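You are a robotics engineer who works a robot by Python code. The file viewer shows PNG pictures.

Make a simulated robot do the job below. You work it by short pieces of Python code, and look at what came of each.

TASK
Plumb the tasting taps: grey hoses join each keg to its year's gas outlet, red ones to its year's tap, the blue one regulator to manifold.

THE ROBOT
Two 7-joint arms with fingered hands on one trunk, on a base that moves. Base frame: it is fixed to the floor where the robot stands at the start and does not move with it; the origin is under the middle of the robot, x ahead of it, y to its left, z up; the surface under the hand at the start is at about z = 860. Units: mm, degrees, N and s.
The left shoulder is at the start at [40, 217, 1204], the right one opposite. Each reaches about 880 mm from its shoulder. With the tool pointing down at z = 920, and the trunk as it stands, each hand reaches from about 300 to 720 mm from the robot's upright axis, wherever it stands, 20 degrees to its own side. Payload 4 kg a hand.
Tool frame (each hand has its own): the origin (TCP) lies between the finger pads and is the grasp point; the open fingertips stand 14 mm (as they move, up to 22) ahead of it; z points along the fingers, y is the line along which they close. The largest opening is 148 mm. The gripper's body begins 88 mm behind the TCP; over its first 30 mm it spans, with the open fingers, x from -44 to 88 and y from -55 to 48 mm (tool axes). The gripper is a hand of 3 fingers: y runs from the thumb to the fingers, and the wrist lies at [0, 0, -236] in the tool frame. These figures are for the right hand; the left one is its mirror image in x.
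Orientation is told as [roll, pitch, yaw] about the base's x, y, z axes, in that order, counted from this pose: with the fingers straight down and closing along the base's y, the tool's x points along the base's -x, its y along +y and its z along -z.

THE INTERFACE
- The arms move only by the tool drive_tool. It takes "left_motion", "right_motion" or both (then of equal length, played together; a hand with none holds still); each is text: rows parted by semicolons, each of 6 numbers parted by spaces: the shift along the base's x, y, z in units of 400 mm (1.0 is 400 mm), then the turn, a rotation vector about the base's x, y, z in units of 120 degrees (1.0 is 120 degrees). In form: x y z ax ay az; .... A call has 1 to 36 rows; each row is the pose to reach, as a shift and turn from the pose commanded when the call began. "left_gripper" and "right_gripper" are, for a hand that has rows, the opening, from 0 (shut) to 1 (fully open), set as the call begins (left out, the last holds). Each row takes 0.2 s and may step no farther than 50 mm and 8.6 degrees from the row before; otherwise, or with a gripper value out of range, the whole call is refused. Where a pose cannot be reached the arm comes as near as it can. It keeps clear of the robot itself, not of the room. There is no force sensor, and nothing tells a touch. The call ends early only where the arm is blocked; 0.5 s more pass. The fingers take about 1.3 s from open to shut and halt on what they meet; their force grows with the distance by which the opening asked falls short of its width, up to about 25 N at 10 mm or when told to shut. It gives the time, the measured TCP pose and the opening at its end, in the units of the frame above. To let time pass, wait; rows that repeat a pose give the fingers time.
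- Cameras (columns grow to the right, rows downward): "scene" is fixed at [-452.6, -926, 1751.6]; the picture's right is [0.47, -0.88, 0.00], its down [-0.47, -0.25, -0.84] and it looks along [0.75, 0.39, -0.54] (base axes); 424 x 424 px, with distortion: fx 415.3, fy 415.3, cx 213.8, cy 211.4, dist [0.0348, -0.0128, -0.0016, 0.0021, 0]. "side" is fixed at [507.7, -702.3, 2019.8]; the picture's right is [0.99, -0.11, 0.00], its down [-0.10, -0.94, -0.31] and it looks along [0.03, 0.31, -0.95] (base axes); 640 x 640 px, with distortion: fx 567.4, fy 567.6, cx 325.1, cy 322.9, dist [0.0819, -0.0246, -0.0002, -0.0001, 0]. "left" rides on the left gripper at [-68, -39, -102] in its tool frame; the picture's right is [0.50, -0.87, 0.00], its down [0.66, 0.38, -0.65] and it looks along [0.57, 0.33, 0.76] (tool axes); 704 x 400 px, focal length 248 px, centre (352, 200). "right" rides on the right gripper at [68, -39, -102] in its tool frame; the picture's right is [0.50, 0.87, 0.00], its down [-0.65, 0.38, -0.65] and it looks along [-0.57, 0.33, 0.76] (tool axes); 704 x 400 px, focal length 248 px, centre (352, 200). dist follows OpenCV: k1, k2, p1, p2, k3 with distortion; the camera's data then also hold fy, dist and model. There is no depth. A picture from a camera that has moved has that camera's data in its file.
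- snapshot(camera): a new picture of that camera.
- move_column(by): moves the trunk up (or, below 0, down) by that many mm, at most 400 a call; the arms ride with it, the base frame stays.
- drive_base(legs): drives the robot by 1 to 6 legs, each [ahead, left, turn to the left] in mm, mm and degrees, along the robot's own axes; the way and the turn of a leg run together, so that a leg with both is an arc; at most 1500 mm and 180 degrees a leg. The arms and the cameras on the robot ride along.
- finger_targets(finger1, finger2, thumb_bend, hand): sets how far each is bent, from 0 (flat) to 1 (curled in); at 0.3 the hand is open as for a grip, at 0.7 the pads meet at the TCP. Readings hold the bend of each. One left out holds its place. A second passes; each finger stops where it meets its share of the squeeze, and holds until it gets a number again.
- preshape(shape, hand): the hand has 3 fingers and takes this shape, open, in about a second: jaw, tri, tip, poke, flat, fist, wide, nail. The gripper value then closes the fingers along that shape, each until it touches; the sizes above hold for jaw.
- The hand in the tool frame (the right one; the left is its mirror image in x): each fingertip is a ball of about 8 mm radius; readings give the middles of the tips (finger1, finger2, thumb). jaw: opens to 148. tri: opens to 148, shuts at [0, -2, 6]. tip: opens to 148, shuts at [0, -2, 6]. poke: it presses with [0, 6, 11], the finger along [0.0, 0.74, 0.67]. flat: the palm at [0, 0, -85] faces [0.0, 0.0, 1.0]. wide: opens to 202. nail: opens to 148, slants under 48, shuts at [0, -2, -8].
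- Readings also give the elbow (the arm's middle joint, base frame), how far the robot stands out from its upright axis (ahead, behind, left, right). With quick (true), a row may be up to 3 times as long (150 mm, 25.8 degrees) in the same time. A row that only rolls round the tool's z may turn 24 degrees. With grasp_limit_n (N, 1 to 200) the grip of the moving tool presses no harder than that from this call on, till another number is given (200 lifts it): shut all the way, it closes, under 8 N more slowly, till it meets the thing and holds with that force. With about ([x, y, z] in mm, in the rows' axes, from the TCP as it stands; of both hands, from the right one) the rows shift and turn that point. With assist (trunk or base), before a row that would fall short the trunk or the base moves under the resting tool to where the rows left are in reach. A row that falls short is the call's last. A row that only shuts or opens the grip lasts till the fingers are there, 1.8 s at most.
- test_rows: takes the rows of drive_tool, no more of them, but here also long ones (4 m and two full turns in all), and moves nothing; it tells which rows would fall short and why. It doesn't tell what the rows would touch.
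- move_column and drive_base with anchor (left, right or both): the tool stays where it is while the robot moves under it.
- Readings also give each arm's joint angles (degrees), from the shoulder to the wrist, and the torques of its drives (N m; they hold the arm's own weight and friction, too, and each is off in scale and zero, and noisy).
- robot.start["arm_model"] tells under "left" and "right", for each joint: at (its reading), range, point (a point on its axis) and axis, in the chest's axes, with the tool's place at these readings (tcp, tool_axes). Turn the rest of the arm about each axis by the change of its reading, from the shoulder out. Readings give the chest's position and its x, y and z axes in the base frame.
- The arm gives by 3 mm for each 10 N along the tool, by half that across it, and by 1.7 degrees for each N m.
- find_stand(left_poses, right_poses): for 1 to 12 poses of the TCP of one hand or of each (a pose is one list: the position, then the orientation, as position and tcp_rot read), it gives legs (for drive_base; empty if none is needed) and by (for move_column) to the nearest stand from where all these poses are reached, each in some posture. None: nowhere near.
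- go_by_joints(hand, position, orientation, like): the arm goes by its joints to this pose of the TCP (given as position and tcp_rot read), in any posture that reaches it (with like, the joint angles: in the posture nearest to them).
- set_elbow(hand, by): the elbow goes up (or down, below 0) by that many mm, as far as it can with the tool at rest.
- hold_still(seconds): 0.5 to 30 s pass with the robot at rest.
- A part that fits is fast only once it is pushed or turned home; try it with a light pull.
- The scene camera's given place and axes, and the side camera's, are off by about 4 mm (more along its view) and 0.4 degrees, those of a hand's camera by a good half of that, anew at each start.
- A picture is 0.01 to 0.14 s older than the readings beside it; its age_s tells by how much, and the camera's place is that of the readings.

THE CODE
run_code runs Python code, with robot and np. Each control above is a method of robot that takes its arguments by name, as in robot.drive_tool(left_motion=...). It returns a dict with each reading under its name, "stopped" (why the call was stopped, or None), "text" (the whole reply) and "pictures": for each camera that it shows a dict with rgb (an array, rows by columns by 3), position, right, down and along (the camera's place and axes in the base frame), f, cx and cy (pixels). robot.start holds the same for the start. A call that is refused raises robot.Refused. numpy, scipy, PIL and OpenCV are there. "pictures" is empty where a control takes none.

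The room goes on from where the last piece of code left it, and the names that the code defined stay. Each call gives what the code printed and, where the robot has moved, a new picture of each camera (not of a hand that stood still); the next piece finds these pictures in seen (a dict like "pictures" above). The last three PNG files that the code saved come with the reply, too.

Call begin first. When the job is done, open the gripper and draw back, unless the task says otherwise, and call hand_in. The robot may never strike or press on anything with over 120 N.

Request:
begin()

```text
The code runs in /workdir/runs/start0.
t: 0.0
left_position: [383.1, -22.1, 1221.2]
left_tcp_rot: [0.1, 0.2, 0.0]
left_finger_gap: 147.7
left_shape: jaw
left_bend: [0.3, 0.3, 0.3]
left_fingertips: [[-71.3, 41.1, 6.0], [71.2, 41.8, 5.4], [-0.7, -81.8, 6.8]]
left_joint angles: [122.2, 10.3, -83.4, 94.7, -99.3, 122.0, -43.3]
left_joint torques: [13.39, 1.32, 5.2, -2.22, 0.0, -0.14, 0.0]
left_elbow: [348.3, 251.9, 1402.5]
right_position: [406.9, -430.1, 1189.6]
right_tcp_rot: [0.0, 0.1, -0.1]
right_finger_gap: 147.9
right_shape: jaw
right_bend: [0.3, 0.3, 0.3]
right_fingertips: [[71.2, 40.9, 5.9], [-70.9, 41.1, 5.7], [0.3, -82.2, 5.6]]
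right_joint angles: [-17.2, 126.0, 25.9, 97.5, -90.7, 109.1, 76.1]
right_joint torques: [9.55, 10.48, 5.63, -3.43, 0.04, -0.01, -0.03]
right_elbow: [131.5, -506.1, 1412.5]
trunk travel left (down, up): [-375.0, 131.0]
robot x, y, heading: [-1.6, 0.6, 0.1]
stands out: [489.0, 276.0, 307.0, 585.0]
chest position: [4.0, -2.3, 1203.6]
chest axes: [[1.0, 0.0, -0.0038], [0.0, 1.0, 0.0018], [0.0038, -0.0018, 1.0]]
at 0 s; pictures: scene, right, left, side
```

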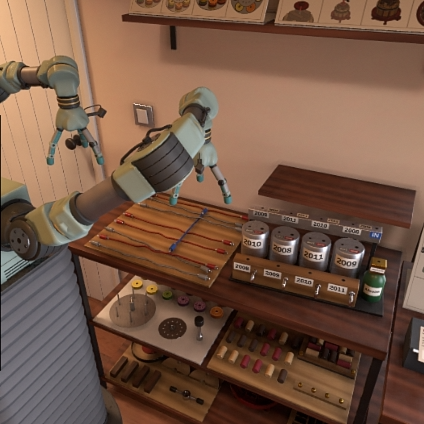

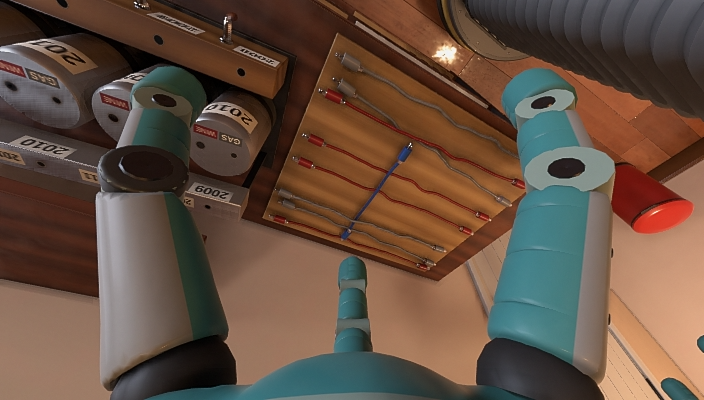

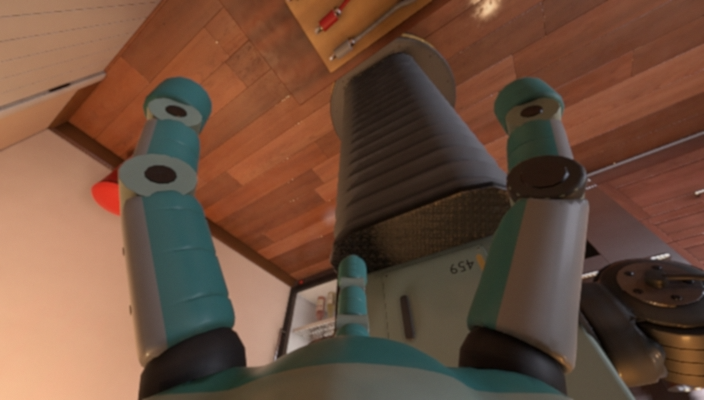

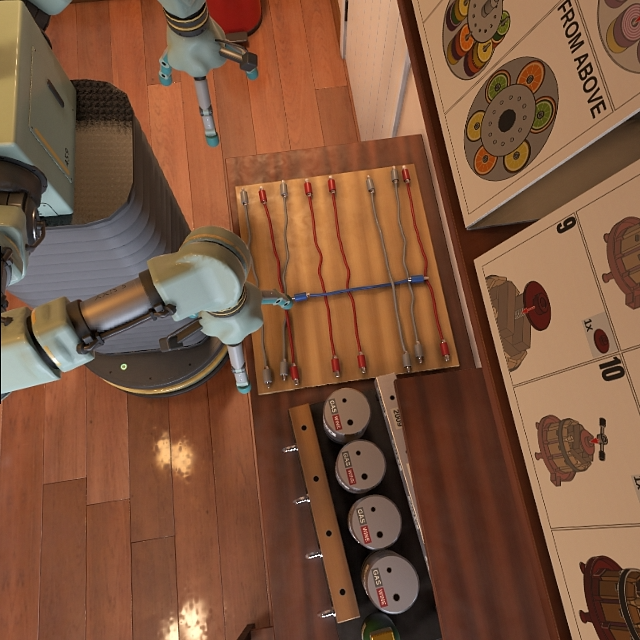

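```python
import cv2, json
from PIL import Image
P=robot.start['pictures']
for k,v in P.items():
    print(k,{kk:(vv if kk!='rgb' else vv.shape) for kk,vv in v.items()})
def crop(img,box,s,name):
    x0,y0,x1,y1=box
    im=Image.fromarray(img[y0:y1,x0:x1]).resize((int((x1-x0)*s),int((y1-y0)*s)),Image.LANCZOS)
    im.save(name)
crop(P['scene']['rgb'],(200,150,424,340),5,'a.png')
crop(P['side']['rgb'],(270,360,470,640),4,'b.png')
crop(P['side']['rgb'],(220,140,480,410),4,'c.png')
print(robot.start.keys())
print(robot.start['arm_model'])
```

```text
scene {'position': array([-452.6, -926. , 1751.6]), 'right': array([ 0.4679, -0.8838,  0.    ]), 'down': array([-0.4746, -0.2512, -0.8436]), 'along': array([ 0.7456,  0.3947, -0.537 ]), 'f': 415.3, 'cx': 213.8, 'cy': 211.4, 'fy': 415.3, 'dist': array([ 0.0348, -0.0128, -0.0016,  0.0021,  0.    ]), 'model': 'radial', 'age_s': 0.103, 'rgb': (424, 424, 3)}
right {'position': array([ 338. , -468.7, 1290.1]), 'right': array([-0.4981,  0.8671,  0.0023]), 'down': array([0.6563, 0.3752, 0.6546]), 'along': array([ 0.5668,  0.3275, -0.7559]), 'f': 247.5, 'cx': 352.0, 'cy': 200.0, 'age_s': 0.098, 'rgb': (400, 704, 3)}
left {'position': array([ 451.1,  -61.5, 1322.9]), 'right': array([-0.5018, -0.865 , -0.0019]), 'down': array([-0.6535,  0.3777,  0.656 ]), 'along': array([-0.5666,  0.3304, -0.7548]), 'f': 247.5, 'cx': 352.0, 'cy': 200.0, 'age_s': 0.082, 'rgb': (400, 704, 3)}
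side {'position': array([ 507.7, -702.3, 2019.8]), 'right': array([ 0.9944, -0.1059,  0.    ]), 'down': array([-0.1006, -0.9444, -0.313 ]), 'along': array([ 0.0332,  0.3112, -0.9498]), 'f': 567.4, 'cx': 325.1, 'cy': 322.9, 'fy': 567.6, 'dist': array([ 0.0819, -0.0246, -0.0002, -0.0001,  0.    ]), 'model': 'radial', 'age_s': 0.082, 'rgb': (640, 640, 3)}
dict_keys(['stopped', 'text', 't', 'left_position', 'left_tcp_rot', 'left_finger_gap', 'left_shape', 'left_bend', 'left_fingertips', 'left_joint angles', 'left_joint torques', 'left_elbow', 'right_position', 'right_tcp_rot', 'right_finger_gap', 'right_shape', 'right_bend', 'right_fingertips', 'right_joint angles', 'right_joint torques', 'right_elbow', 'trunk travel left (down, up)', 'robot x, y, heading', 'stands out', 'chest position', 'chest axes', 'pictures', 'arm_model'])
{'left': {'at': [122.18, 10.29, -83.37, 94.71, -99.29, 122.04, -43.27], 'range': [[-66.0, 170.0], [-23.0, 147.0], [-147.0, 147.0], [2.0, 144.0], [-164.0, 164.0], [-164.0, 164.0], [-172.0, 172.0]], 'point': [[35.5, 148.6, 0.7], [35.5, 218.8, 0.6], [126.5, 238.4, 58.3], [341.5, 255.0, 198.8], [368.4, 170.1, 228.5], [372.1, -16.6, 256.9], [372.4, -16.8, 201.9]], 'axis': [[0.0, -1.0, 0.0018], [-0.5358, 0.0015, 0.8444], [-0.8308, -0.1796, -0.5268], [0.5496, -0.1152, -0.8275], [-0.0194, 0.9884, -0.1505], [0.6272, 0.5949, 0.5027], [-0.0066, 0.0027, 1.0]], 'slides': [False, False, False, False, False, False, False], 'tcp': [373.6, -17.3, 21.2], 'tool_axes': [[-1.0, -0.0001, -0.0066], [-0.0001, 1.0, -0.0027], [0.0066, -0.0027, -1.0]]}, 'right': {'at': [-17.18, 125.99, 25.91, 97.46, -90.74, 109.07, 76.1], 'range': [[-66.0, 170.0], [-23.0, 147.0], [-147.0, 147.0], [2.0, 144.0], [-164.0, 164.0], [-164.0, 164.0], [-172.0, 172.0]], 'point': [[35.5, -144.2, 1.2], [35.5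, -214.4, 1.4], [54.3, -302.9, 63.1], [127.1, -501.8, 209.4], [218.9, -492.9, 226.6], [395.1, -425.0, 226.9], [395.6, -425.1, 171.9]], 'axis': [[0.0, -1.0, 0.0018], [-0.9565, 0.0005, 0.2918], [0.1715, -0.8081, 0.5635], [-0.2056, 0.53, 0.8227], [0.9331, 0.3597, 0.0014], [0.2134, 0.8389, -0.5007], [0.0082, -0.0027, -1.0]], 'slides': [False, False, False, False, False, False, False], 'tcp': [397.1, -425.6, -8.8], 'tool_axes': [[-1.0, 0.0015, -0.0082], [0.0015, 1.0, -0.0027], [0.0082, -0.0027, -1.0]]}}
at 0 s; pictures: a.png, b.png, c.png
```

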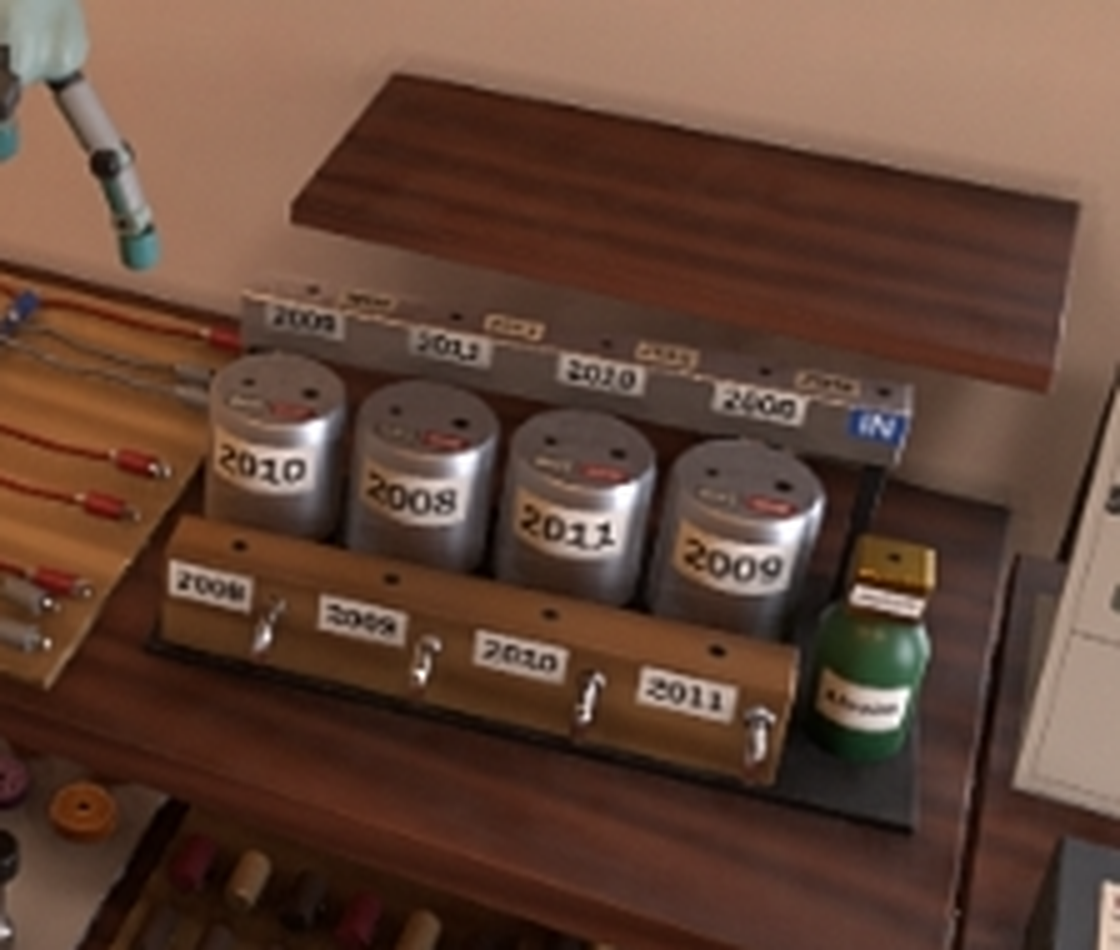

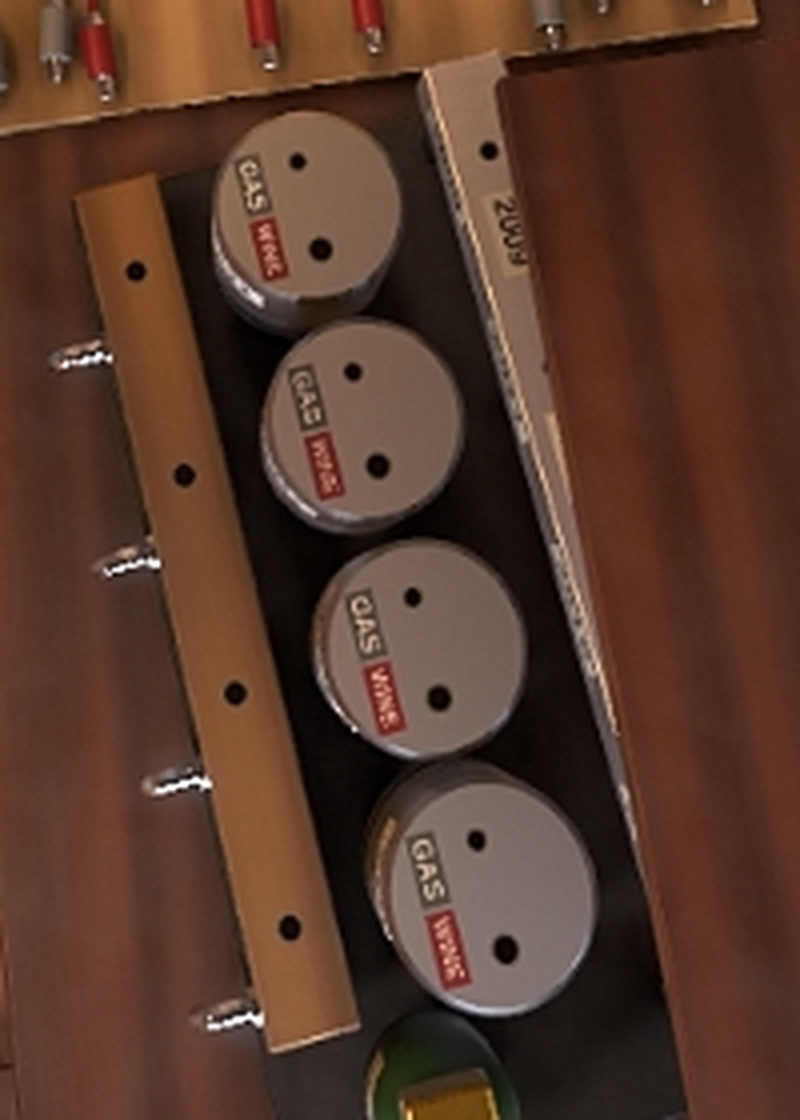

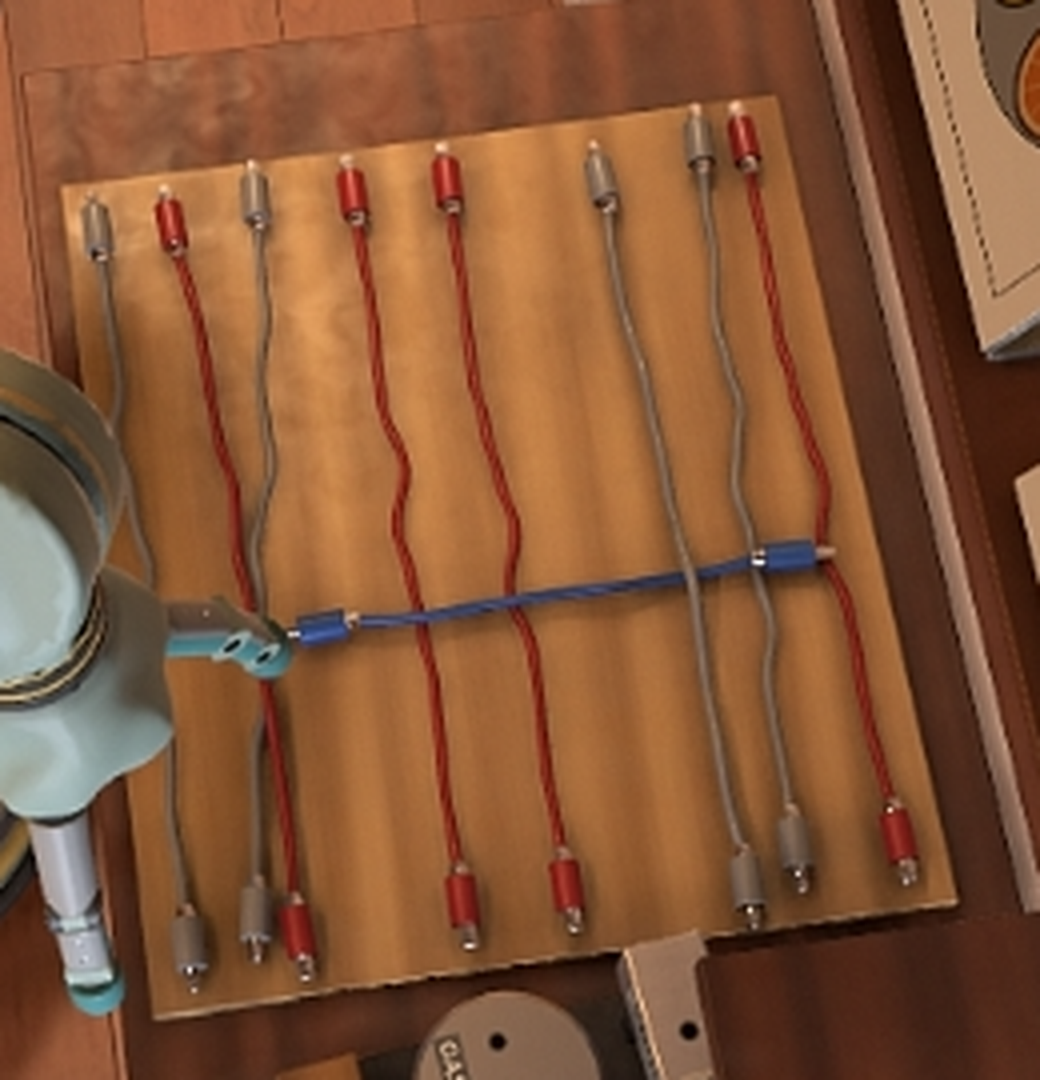

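```python
from scipy.spatial.transform import Rotation as Rot
np.set_printoptions(precision=1,suppress=True,linewidth=150)
def ray(c,u,v):
    K=np.array([[c['f'],0,c['cx']],[0,c.get('fy',c['f']),c['cy']],[0,0,1.]])
    if 'dist' in c:
        x,y=cv2.undistortPoints(np.array([[[u,v]]],float),K,np.array(c['dist']))[0,0]
    else:
        x,y=(u-c['cx'])/c['f'],(v-c['cy'])/c['f']
    d=x*np.array(c['right'])+y*np.array(c['down'])+np.array(c['along'])
    return np.array(c['position'],float),d/np.linalg.norm(d)
def proj(c,p):
    p=np.atleast_2d(np.array(p,float))-np.array(c['position'])
    q=np.stack([p@c['right'],p@c['down'],p@c['along']],1)
    K=np.array([[c['f'],0,c['cx']],[0,c.get('fy',c['f']),c['cy']],[0,0,1.]])
    uv,_=cv2.projectPoints(q,np.zeros(3),np.zeros(3),K,np.array(c.get('dist',np.zeros(5)),float))
    return uv[:,0,:].squeeze()
def tri(obs):
    A=np.zeros((3,3));b=np.zeros(3);rs=[]
    for c,u,v in obs:
        o,d=ray(c,u,v);M=np.eye(3)-np.outer(d,d);A+=M;b+=M@o;rs.append((o,M))
    p=np.linalg.solve(A,b)
    return p,np.array([np.linalg.norm(M@(p-o)) for o,M in rs])
def onz(c,u,v,z):
    o,d=ray(c,u,v);return o+d*(z-o[2])/d[2]
sc=P['scene'];sd=P['side']
A=lambda x,y:(sc,200+x/5-.4,150+y/5-.4)
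B=lambda x,y:(sd,270+x/4-.375,360+y/4-.375)
C=lambda x,y:(sd,220+x/4-.375,140+y/4-.375)
pts={'t2008':((239,546),(136,271)),'t2009':((391,579),(184,475)),'t2010':((549,614),(235,693)),'t2011':((717,651),(290,928)),
'g2010':((248,382),(297,161)),'w2010':((310,393),(320,249)),'g2008':((396,411),(353,371)),'w2008':((460,423),(378,466)),
'g2011':((551,441),(413,597)),'w2011':((618,453),(439,698)),'g2009':((712,472),(477,840)),'w2009':((783,485),(506,949)),
'm2009':((313,289),(489,151)),'shelfc':((291,205),(505,80))}
for k,(a,b) in pts.items():
    print(k,*tri([A(*a),B(*b)]))
for p in [(62,186),(777,97),(957,902),(155,1018)]:
    print(onz(*C(*p),860))
for p in [(97,230),(172,220),(255,195),(352,190),(447,180),(600,178),(700,140),(742,138),(190,942),(255,910),(298,930),(462,900),(568,882),(747,880),(795,842),(898,835),(322,627),(790,555)]:
    print(p,onz(*C(*p),867))
```

```text
t2008 [ 483.  -549.1  939.3] [1. 1.]
t2009 [ 496.3 -643.1  940.1] [1. 1.]
t2010 [ 509.5 -736.7  940.5] [1.3 1.3]
t2011 [ 522.9 -831.   940.9] [1.2 1.2]
g2010 [ 561.1 -517.4 1004.4] [0.9 0.9]
w2010 [ 566.6 -557.5 1005.6] [1.1 1.1]
g2008 [ 574.7 -611.4 1004.7] [0.8 0.8]
w2008 [ 580.2 -651.4 1005.3] [1.4 1.4]
g2011 [ 588.1 -705.6 1005.3] [1. 1.]
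w2011 [ 593.3 -745.2 1006.5] [1.3 1.3]
g2009 [ 601.2 -799.2 1006.2] [1.3 1.3]
w2009 [ 606.8 -838.9 1007. ] [1.4 1.4]
m2009 [ 643.9 -526.3 1030.9] [1.2 1.2]
shelfc [ 646.9 -506.7 1087.2] [1.9 1.9]
[376.  32. 860.]
[797.4  46.7 860. ]
[ 816.5 -444.3  860. ]
[ 395.1 -461.4  860. ]
(97, 230) [394.9  -3.  867. ]
(172, 220) [438.1  -0.8 867. ]
(255, 195) [486.9  10.5 867. ]
(352, 190) [542.8   8.  867. ]
(447, 180) [598.1   8.7 867. ]
(600, 178) [686.2   0.5 867. ]
(700, 140) [747.1  18.9 867. ]
(742, 138) [771.4  17.5 867. ]
(190, 942) [ 416.4 -425.2  867. ]
(255, 910) [ 451.3 -411.8  867. ]
(298, 930) [ 472.6 -424.8  867. ]
(462, 900) [ 559.1 -418.   867. ]
(568, 882) [ 615.3 -414.2  867. ]
(747, 880) [ 708.4 -422.9  867. ]
(795, 842) [ 736.5 -405.2  867. ]
(898, 835) [ 790.6 -407.1  867. ]
(322, 627) [ 500.5 -258.6  867. ]
(790, 555) [ 759.3 -243.9  867. ]
at 0 s; pictures: none, as the robot has not moved
```

```python
import time
def plane(c,p,q):
    o,a=ray(c,*p);_,b=ray(c,*q);n=np.cross(a,b);n/=np.linalg.norm(n);return o,n
def line_from(c1,p1,q1,c2,p2,q2):
    o,n=plane(c2,p2,q2);out=[]
    for p in (p1,q1):
        a,d=ray(c1,*p);out.append(a+d*((o-a)@n)/(d@n))
    return out
print('upper shelf',line_from(sd,(398,0),(553,640),sc,(122,15),(424,35)))
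print('low shelf',line_from(sd,B(505,80)[1:],B(690,1100)[1:],sc,A(291,205)[1:],A(1050,368)[1:]))
for p in [(291,205),(1050,368),(1078,203),(395,73)]: print(onz(*A(*p),1087))
for p in [(313,289),(457,316),(606,343),(765,371),(884,392),(243,292),(912,412)]: print('man',onz(*A(*p),1031))
for p in [(227,158),(420,135),(270,600)]: print('table',onz(sd,*p,855))
crop(sc['rgb'],(0,0,424,424),2.5,'a.png')
crop(P['right']['rgb'],(0,0,352,300),3,'b.png')
```

```text
upper shelf [array([ 630.1, -231.6, 1575.7]), array([ 652.4, -797.8, 1577.4])]
low shelf [array([ 647.4, -508.5, 1087. ]), array([ 656.3, -881.7, 1094.5])]
[ 647.2 -504.6 1087. ]
[ 673.3 -955.7 1087. ]
[ 882.8 -948.6 1087. ]
[ 860.7 -495.9 1087. ]
man [ 643.7 -525.1 1031. ]
man [ 656.2 -619.1 1031. ]
man [ 669.7 -711.8 1031. ]
man [ 684.2 -806.2 1031. ]
man [ 694.5 -874.  1031. ]
man [ 618.8 -486.1 1031. ]
man [ 680.6 -892.3 1031. ]
table [361.1 112.3 855. ]
table [824.9 126.6 855. ]
table [ 391.3 -841.7  855. ]
at 0 s; pictures: a.png, b.png
```

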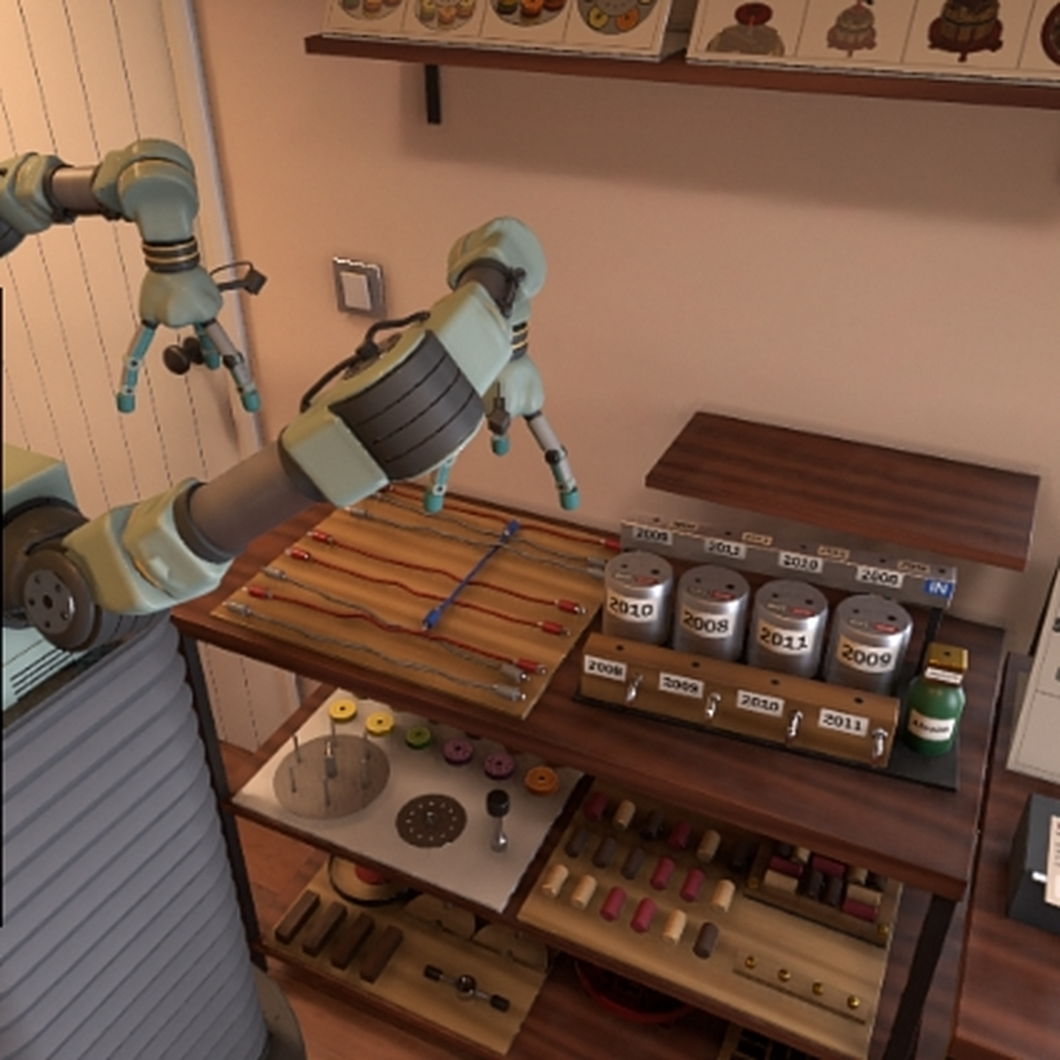

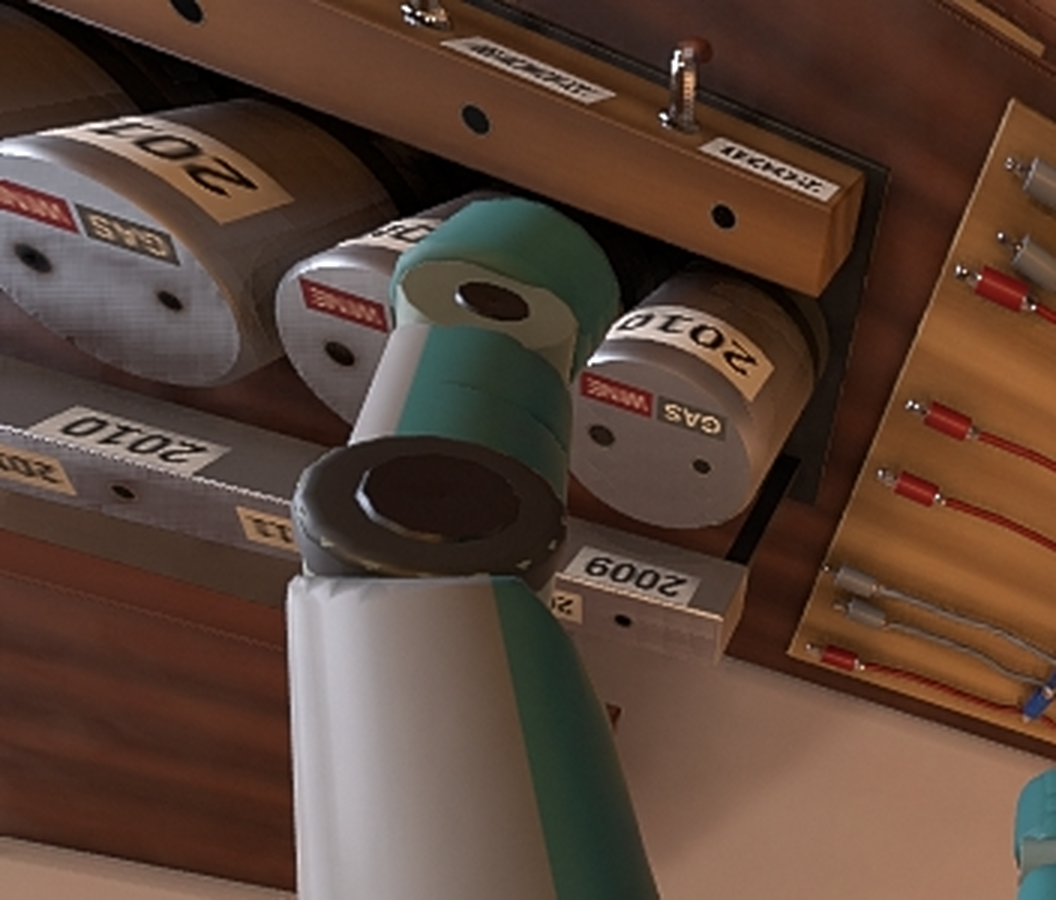

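```python
rc=P['right']
print('shelf corner',*tri([A(291,205),B(505,80),(rc,621/3-.33,708/3-.33)]))
print('m2009',*tri([A(313,289),B(489,151),(rc,623/3-.33,620/3-.33)]))
R0=np.diag([-1.,1,-1])
S={'last':robot.start}
def Rof(rpy): return Rot.from_euler('xyz',rpy,degrees=True).as_matrix()@R0
def rpy(R): return Rot.from_matrix(R@R0.T).as_euler('xyz',degrees=True)
def upd(r): S['last']=r; return r
def pose(h):
    r=S['last'];return np.array(r[h+'_position'],float),Rof(r[h+'_tcp_rot'])
def rows_for(p0,Ra,wps,ns):
    rows=[];pp,Rp=p0,Ra
    for (p,R),n in zip(wps,ns):
        rv=Rot.from_matrix(R@Rp.T).as_rotvec()
        for i in range(1,n+1):
            t=i/n;q=pp+(p-pp)*t;Q=Rot.from_rotvec(rv*t).as_matrix()@Rp
            rows.append(np.r_[(q-p0)/400,np.degrees(Rot.from_matrix(Q@Ra.T).as_rotvec())/120])
        pp,Rp=p,R
    return rows
def fmt(rows): return '; '.join(' '.join('%.5f'%x for x in r) for r in rows)
def nsteps(p0,Ra,p,R,step,ang):
    return max(1,int(np.ceil(np.linalg.norm(p-p0)/step)),int(np.ceil(np.degrees(Rot.from_matrix(R@Ra.T).magnitude())/ang)))
def brief(r,hs=('left','right')):
    for h in hs:
        print(h,np.array(r[h+'_position']),np.array(r[h+'_tcp_rot']),'gap',r[h+'_finger_gap'],'q',np.round(r[h+'_joint angles']).astype(int),'elb',np.round(r[h+'_elbow']).astype(int))
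    if r['stopped']: print('STOPPED',r['stopped'])
def move(left=None,right=None,step=30,ang=6,lg=None,rg=None,show=True,**kw):
    tg={h:t for h,t in (('left',left),('right',right)) if t is not None}
    cur={h:pose(h) for h in tg}
    tg={h:(np.array(t[0],float) if t[0] is not None else cur[h][0],t[1] if t[1] is not None else cur[h][1]) for h,t in tg.items()}
    n=max(nsteps(*cur[h],*tg[h],step,ang) for h in tg)
    if n>36: n=max(36,max(nsteps(*cur[h],*tg[h],48,8.3) for h in tg))
    a={h+'_motion':fmt(rows_for(*cur[h],[tg[h]],[n])) for h in tg}
    if lg is not None:a['left_gripper']=lg
    if rg is not None:a['right_gripper']=rg
    r=upd(robot.drive_tool(**a,**kw))
    if show or r['stopped']: brief(r,tuple(tg))
    for h in tg:
        p,R=pose(h);e=np.linalg.norm(p-tg[h][0]);ea=np.degrees(Rot.from_matrix(R@tg[h][1].T).magnitude())
        if e>3 or ea>2: print('  MISS',h,round(e,1),round(ea,1),r['text'][:400])
    return r
def frame(z,y=None,x=None):
    z=np.array(z,float);z/=np.linalg.norm(z)
    if y is not None:
        y=np.array(y,float);y=y-z*(y@z);y/=np.linalg.norm(y);x=np.cross(y,z)
    else:
        x=np.array(x,float);x=x-z*(x@z);x/=np.linalg.norm(x);y=np.cross(z,x)
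    return np.stack([x,y,z],1)
def snap(c):
    r=robot.snapshot(camera=c);return r['pictures'][c]
r=move(right=([480,-660,1170],Rof([0,0,-30])))
print(r['text'])
```

```text
shelf corner [ 646.2 -507.2 1082.6] [5.2 1.9 5.9]
m2009 [ 643.4 -527.  1031.6] [1.7 1.  0.9]
right [ 478.4 -652.9 1171. ] [ -0.1  -0.2 -28.9] gap 147.9 q [-57 136  15  13 -82 129  32] elb [ 282 -460 1326]
  MISS right 7.3 1.1 t: 2.9
left_position: [382.8, -22.1, 1221.1]
left_tcp_rot: [0.1, 0.2, 0.0]
left_finger_gap: 147.7
left_shape: jaw
left_bend: [0.3, 0.3, 0.3]
left_fingertips: [[-71.3, 41.1, 6.0], [71.2, 41.8, 5.4], [-0.7, -81.8, 6.8]]
left_joint angles: [122.3, 10.3, -83.3, 94.8, -99.2, 122.1, -43.2]
left_joint torques: [12.95, 1.15, 5.0, -2.37, 0.01, -0.13, -0.04]
left_elbow: [345.1, 252.1, 1404.9]
right_position
t: 2.9
left_position: [382.8, -22.1, 1221.1]
left_tcp_rot: [0.1, 0.2, 0.0]
left_finger_gap: 147.7
left_shape: jaw
left_bend: [0.3, 0.3, 0.3]
left_fingertips: [[-71.3, 41.1, 6.0], [71.2, 41.8, 5.4], [-0.7, -81.8, 6.8]]
left_joint angles: [122.3, 10.3, -83.3, 94.8, -99.2, 122.1, -43.2]
left_joint torques: [12.95, 1.15, 5.0, -2.37, 0.01, -0.13, -0.04]
left_elbow: [345.1, 252.1, 1404.9]
right_position: [478.4, -652.9, 1171.0]
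right_tcp_rot: [-0.1, -0.2, -28.9]
right_finger_gap: 147.9
right_shape: jaw
right_bend: [0.3, 0.3, 0.3]
right_fingertips: [[71.2, 40.9, 5.9], [-70.9, 41.1, 5.7], [0.3, -82.2, 5.6]]
right_joint angles: [-57.2, 136.4, 14.6, 12.6, -82.1, 128.6, 32.2]
right_joint torques: [14.75, 7.88, 0.94, -4.69, 0.09, 0.03, -0.06]
right_elbow: [282.3, -460.3, 1326.3]
right hand out of reach, approached as far as the arm can: row 9 (row 9: the arm is stretched; short by 8.0 mm and 1.0 degrees)
right joints allow a turn about the tool's z of: [140.0, -210.0]
trunk travel left (down, up): [-375.0, 131.0]
robot x, y, heading: [-1.6, 0.6, 0.1]
stands out: [570.0, 276.0, 307.0, 736.0]
chest position: [4.7, -2.6, 1202.7]
chest axes: [[1.0, 0.0, -0.0044], [0.0, 1.0, 0.0022], [0.0044, -0.0022, 1.0]]
at 3 s; pictures: scene, right, side
```

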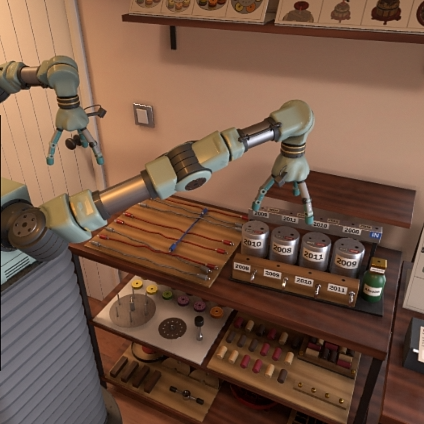

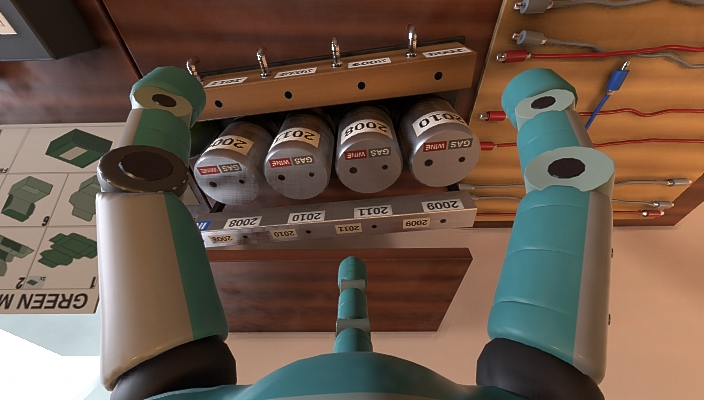

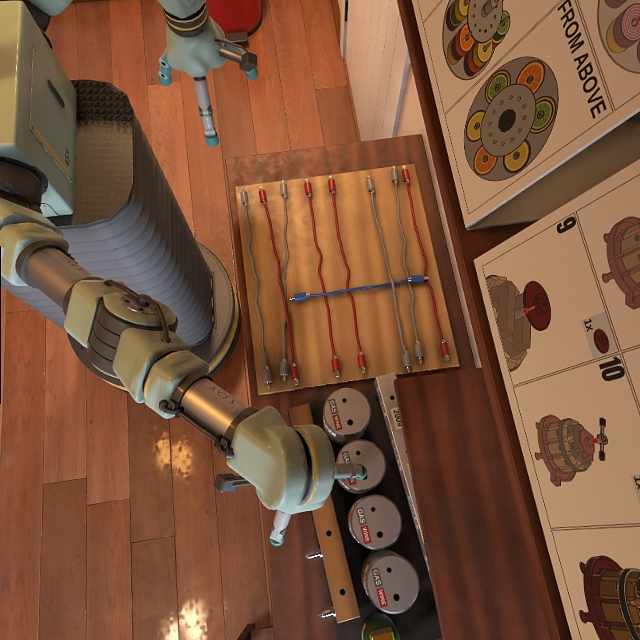

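```python
V1=seen['right']
Image.fromarray(V1['rgb'][20:350,170:520][::-1,::-1]).resize((1400,1320),Image.LANCZOS).save('a.png')
crop(seen['side']['rgb'],(220,140,480,410),4,'c.png')
print('shelf corner',*tri([A(291,205),B(505,80),(V1,473,257)]))
print('shelf corner',*tri([A(291,205),(V1,473,257)]))
print('shelf corner',*tri([B(505,80),(V1,473,257)]))
print('shelf corner low',*tri([A(291,221),(V1,470,248)]))
print('shelf back',*tri([A(395,73),(V1,436,330)]))
print('m2009',*tri([A(313,289),B(489,151),(V1,443,221)]))
```

```text
shelf corner [ 646.  -506.  1089.5] [1.6 3.1 2.8]
shelf corner [ 644.2 -505.2 1090.5] [1.6 1.6]
shelf corner [ 645.5 -507.1 1091.8] [2.7 2.7]
shelf corner low [ 637.1 -508.5 1082.8] [1.5 1.5]
shelf back [ 823.8 -508.6 1105.9] [0.7 0.7]
m2009 [ 643.7 -525.9 1031.9] [1.  1.8 1.4]
at 3 s; pictures: a.png, c.png
```

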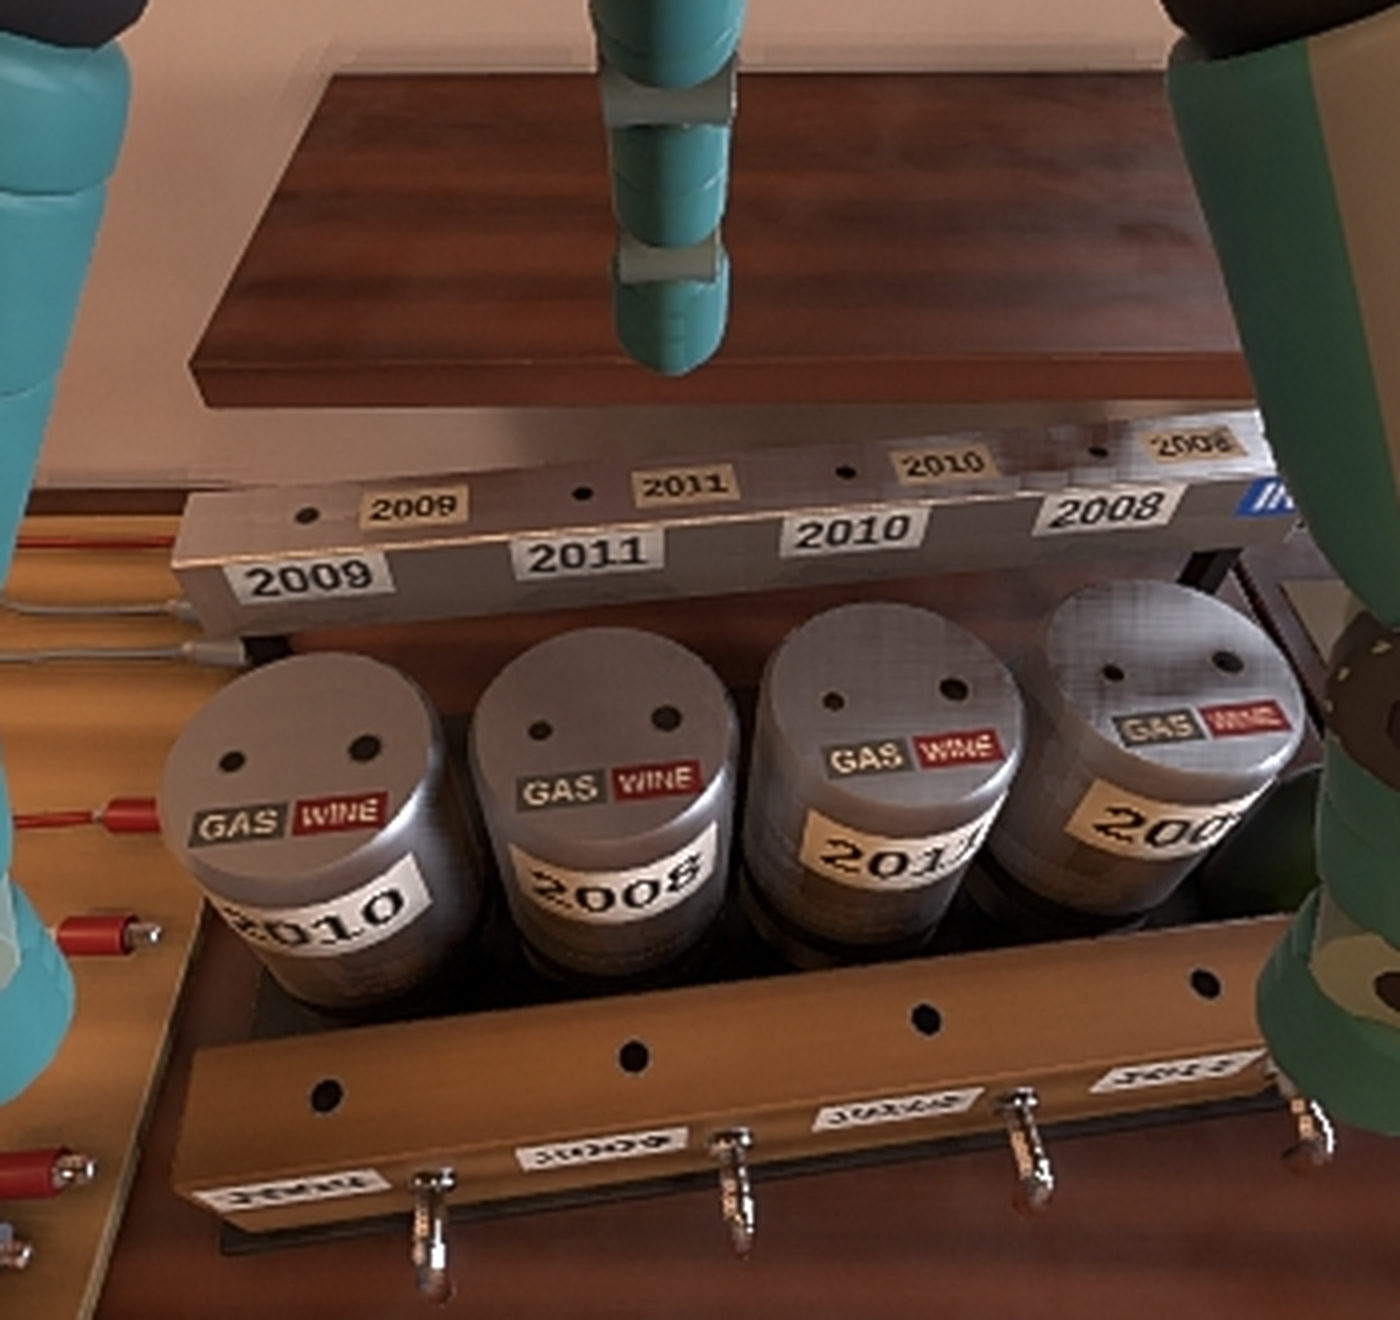

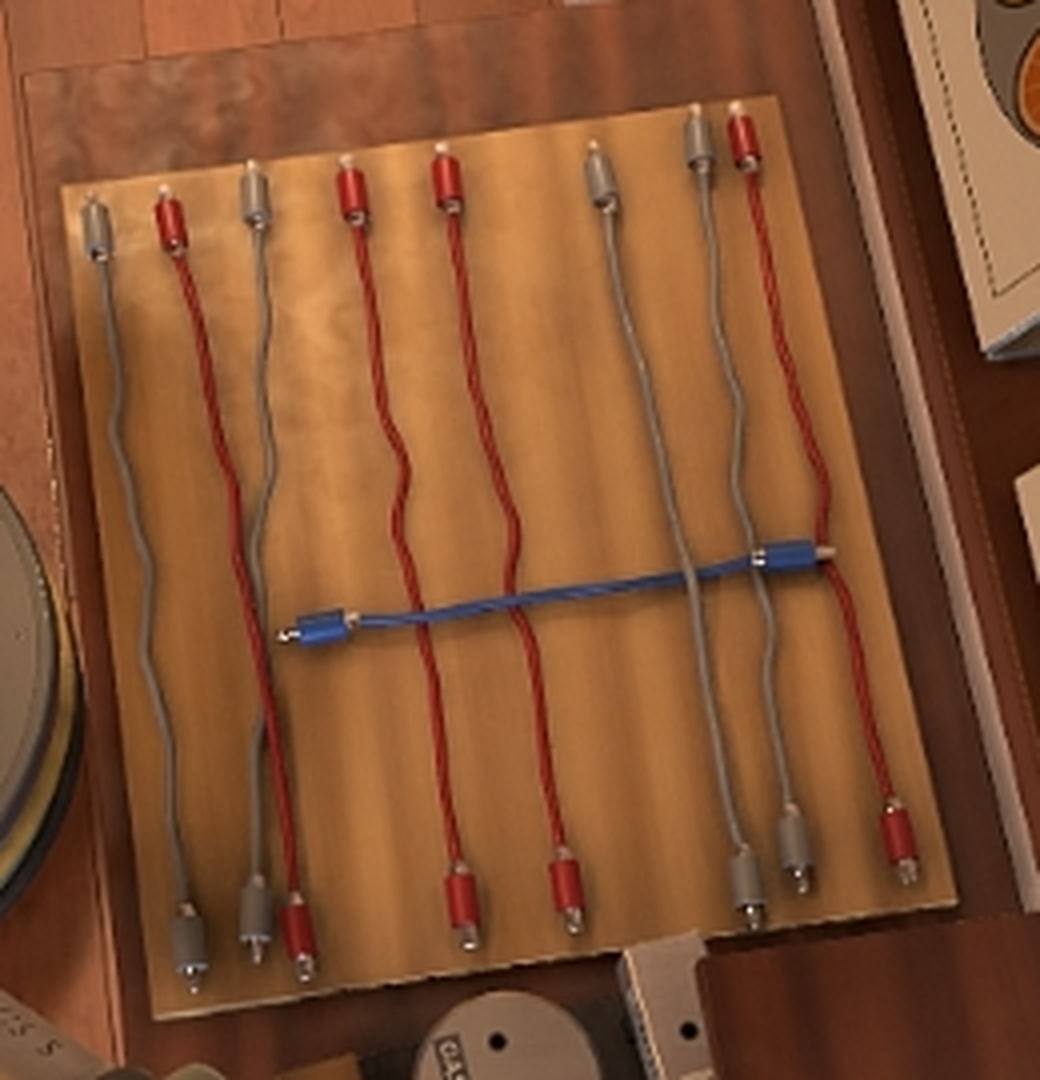

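```python
r=move(right=([500,-400,1100],Rof([0,0,-30])))
ZERO='0 0 0 0 0 0'
def grip(h,v,n=1,**kw):
    r=upd(robot.drive_tool(**{h+'_motion':'; '.join([ZERO]*n),h+'_gripper':v},**kw));return r
def fing(h):
    r=S['last'];print(h,r[h+'_shape'],'gap',r[h+'_finger_gap'],'bend',r[h+'_bend'],'tips',r[h+'_fingertips'])
ims=[]
for sh in ['jaw','tri','tip','nail']:
    upd(robot.preshape(shape=sh,hand='right'))
    row=[]
    for v in [0.5,0.3,0.2,0.1,0.0]:
        r=grip('right',v);print(v,end=' ');fing('right')
        if v in (0.2,0.0):
            row.append(snap('right')['rgb'])
    ims.append(np.hstack(row))
Image.fromarray(np.vstack(ims)).save('a.png')
```

```text
right [ 497.3 -396.5 1100.4] [  0.2   0.  -29.9] gap 147.9 q [-40 133  33  89 -84  91 115] elb [ 227 -473 1388]
  MISS right 4.4 0.2 t: 6.2
left_position: [382.6, -22.0, 1221.1]
left_tcp_rot: [0.1, 0.2, 0.0]
left_finger_gap: 147.7
left_shape: jaw
left_bend: [0.3, 0.3, 0.3]
left_fingertips: [[-71.3, 41.1, 6.0], [71.2, 41.8, 5.4], [-0.7, -81.8, 6.8]]
left_joint angles: [122.2, 10.2, -83.3, 94.9, -99.3, 122.0, -43.1]
left_joint torques: [13.24, 1.01, 5.08, -2.36, 0.01, -0.13, -0.01]
left_elbow: [345.7, 253.4, 1404.5]
right_positio
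0.5 right jaw gap 72.4 bend [0.51, 0.52, 0.5] tips [[37.4, 21.3, 4.8], [-37.8, 21.2, 4.6], [0.1, -45.0, 6.3]]
0.3 right jaw gap 45.2 bend [0.59, 0.59, 0.58] tips [[24.9, 15.7, 6.1], [-25.2, 15.2, 6.3], [0.0, -30.2, 4.5]]
0.2 right jaw gap 27.6 bend [0.64, 0.64, 0.62] tips [[16.7, 10.0, 6.0], [-16.3, 8.8, 5.0], [-0.2, -21.1, 5.3]]
0.1 right jaw gap 15.1 bend [0.66, 0.66, 0.66] tips [[13.0, 7.6, 6.0], [-13.1, 7.7, 6.4], [-0.4, -16.3, 5.8]]
0.0 right jaw gap 0.0 bend [0.71, 0.71, 0.7] tips [[5.2, 3.2, 5.0], [-5.1, 3.5, 5.3], [0.8, -5.9, 5.3]]
0.5 right tri gap 73.3 bend [0.51, 0.5, 0.5] tips [[38.4, 22.3, 4.6], [-37.8, 22.2, 7.4], [0.0, -44.9, 5.8]]
0.3 right tri gap 42.6 bend [0.59, 0.59, 0.58] tips [[26.2, 15.4, 6.4], [-24.5, 15.2, 5.9], [-0.8, -30.7, 5.9]]
0.2 right tri gap 28.5 bend [0.64, 0.64, 0.62] tips [[16.8, 10.2, 4.9], [-17.3, 9.0, 4.1], [-0.7, -20.7, 5.2]]
0.1 right tri gap 14.7 bend [0.67, 0.67, 0.66] tips [[12.4, 5.8, 5.9], [-11.5, 7.4, 5.1], [0.3, -14.7, 6.0]]
0.0 right tri gap 0.0 bend [0.7, 0.7, 0.7] tips [[4.8, 3.1, 5.9], [-6.1, 4.4, 5.5], [0.6, -5.6, 5.4]]
0.5 right tip gap 73.8 bend [0.51, 0.5, 0.5] tips [[37.7, 21.1, 6.1], [-38.4, 22.4, 6.0], [0.4, -47.0, 5.9]]
0.3 right tip gap 43.0 bend [0.59, 0.6, 0.58] tips [[23.8, 14.3, 5.1], [-23.2, 13.4, 5.5], [-0.6, -28.5, 4.9]]
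0.2 right tip gap 28.3 bend [0.62, 0.62, 0.62] tips [[20.1, 11.2, 6.2], [-18.7, 10.4, 6.1], [-0.7, -23.0, 6.6]]
0.1 right tip gap 13.5 bend [0.66, 0.66, 0.66] tips [[13.8, 8.1, 6.2], [-12.7, 7.8, 5.9], [0.1, -16.2, 5.3]]
0.0 right tip gap 0.0 bend [0.7, 0.71, 0.7] tips [[5.9, 3.9, 5.7], [-5.4, 4.5, 6.2], [0.1, -5.8, 6.0]]
0.5 right nail gap 71.8 bend [0.53, 0.52, 0.5] tips [[34.9, 20.2, 5.5], [-35.7, 19.5, 5.9], [0.2, -44.4, 6.2]]
0.3 right nail gap 46.4 bend [0.62, 0.62, 0.5] tips [[26.3, 15.3, -8.0], [-25.9, 14.1, -7.6], [-0.7, -30.9, -8.0]]
0.2 right nail gap 28.8 bend [0.7, 0.69, 0.55] tips [[16.9, 10.7, -8.5], [-18.3, 9.3, -9.8], [0.0, -22.1, -8.5]]
0.1 right nail gap 13.0 bend [0.74, 0.73, 0.6] tips [[9.6, 6.4, -9.4], [-10.3, 5.6, -10.2], [0.5, -14.0, -9.3]]
0.0 right nail gap 0.0 bend [0.75, 0.75, 0.84] tips [[5.1, 3.4, -8.3], [-6.6, 2.9, -9.5], [-0.4, -5.9, -9.4]]
at 37 s; pictures: scene, right, side, a.png
```

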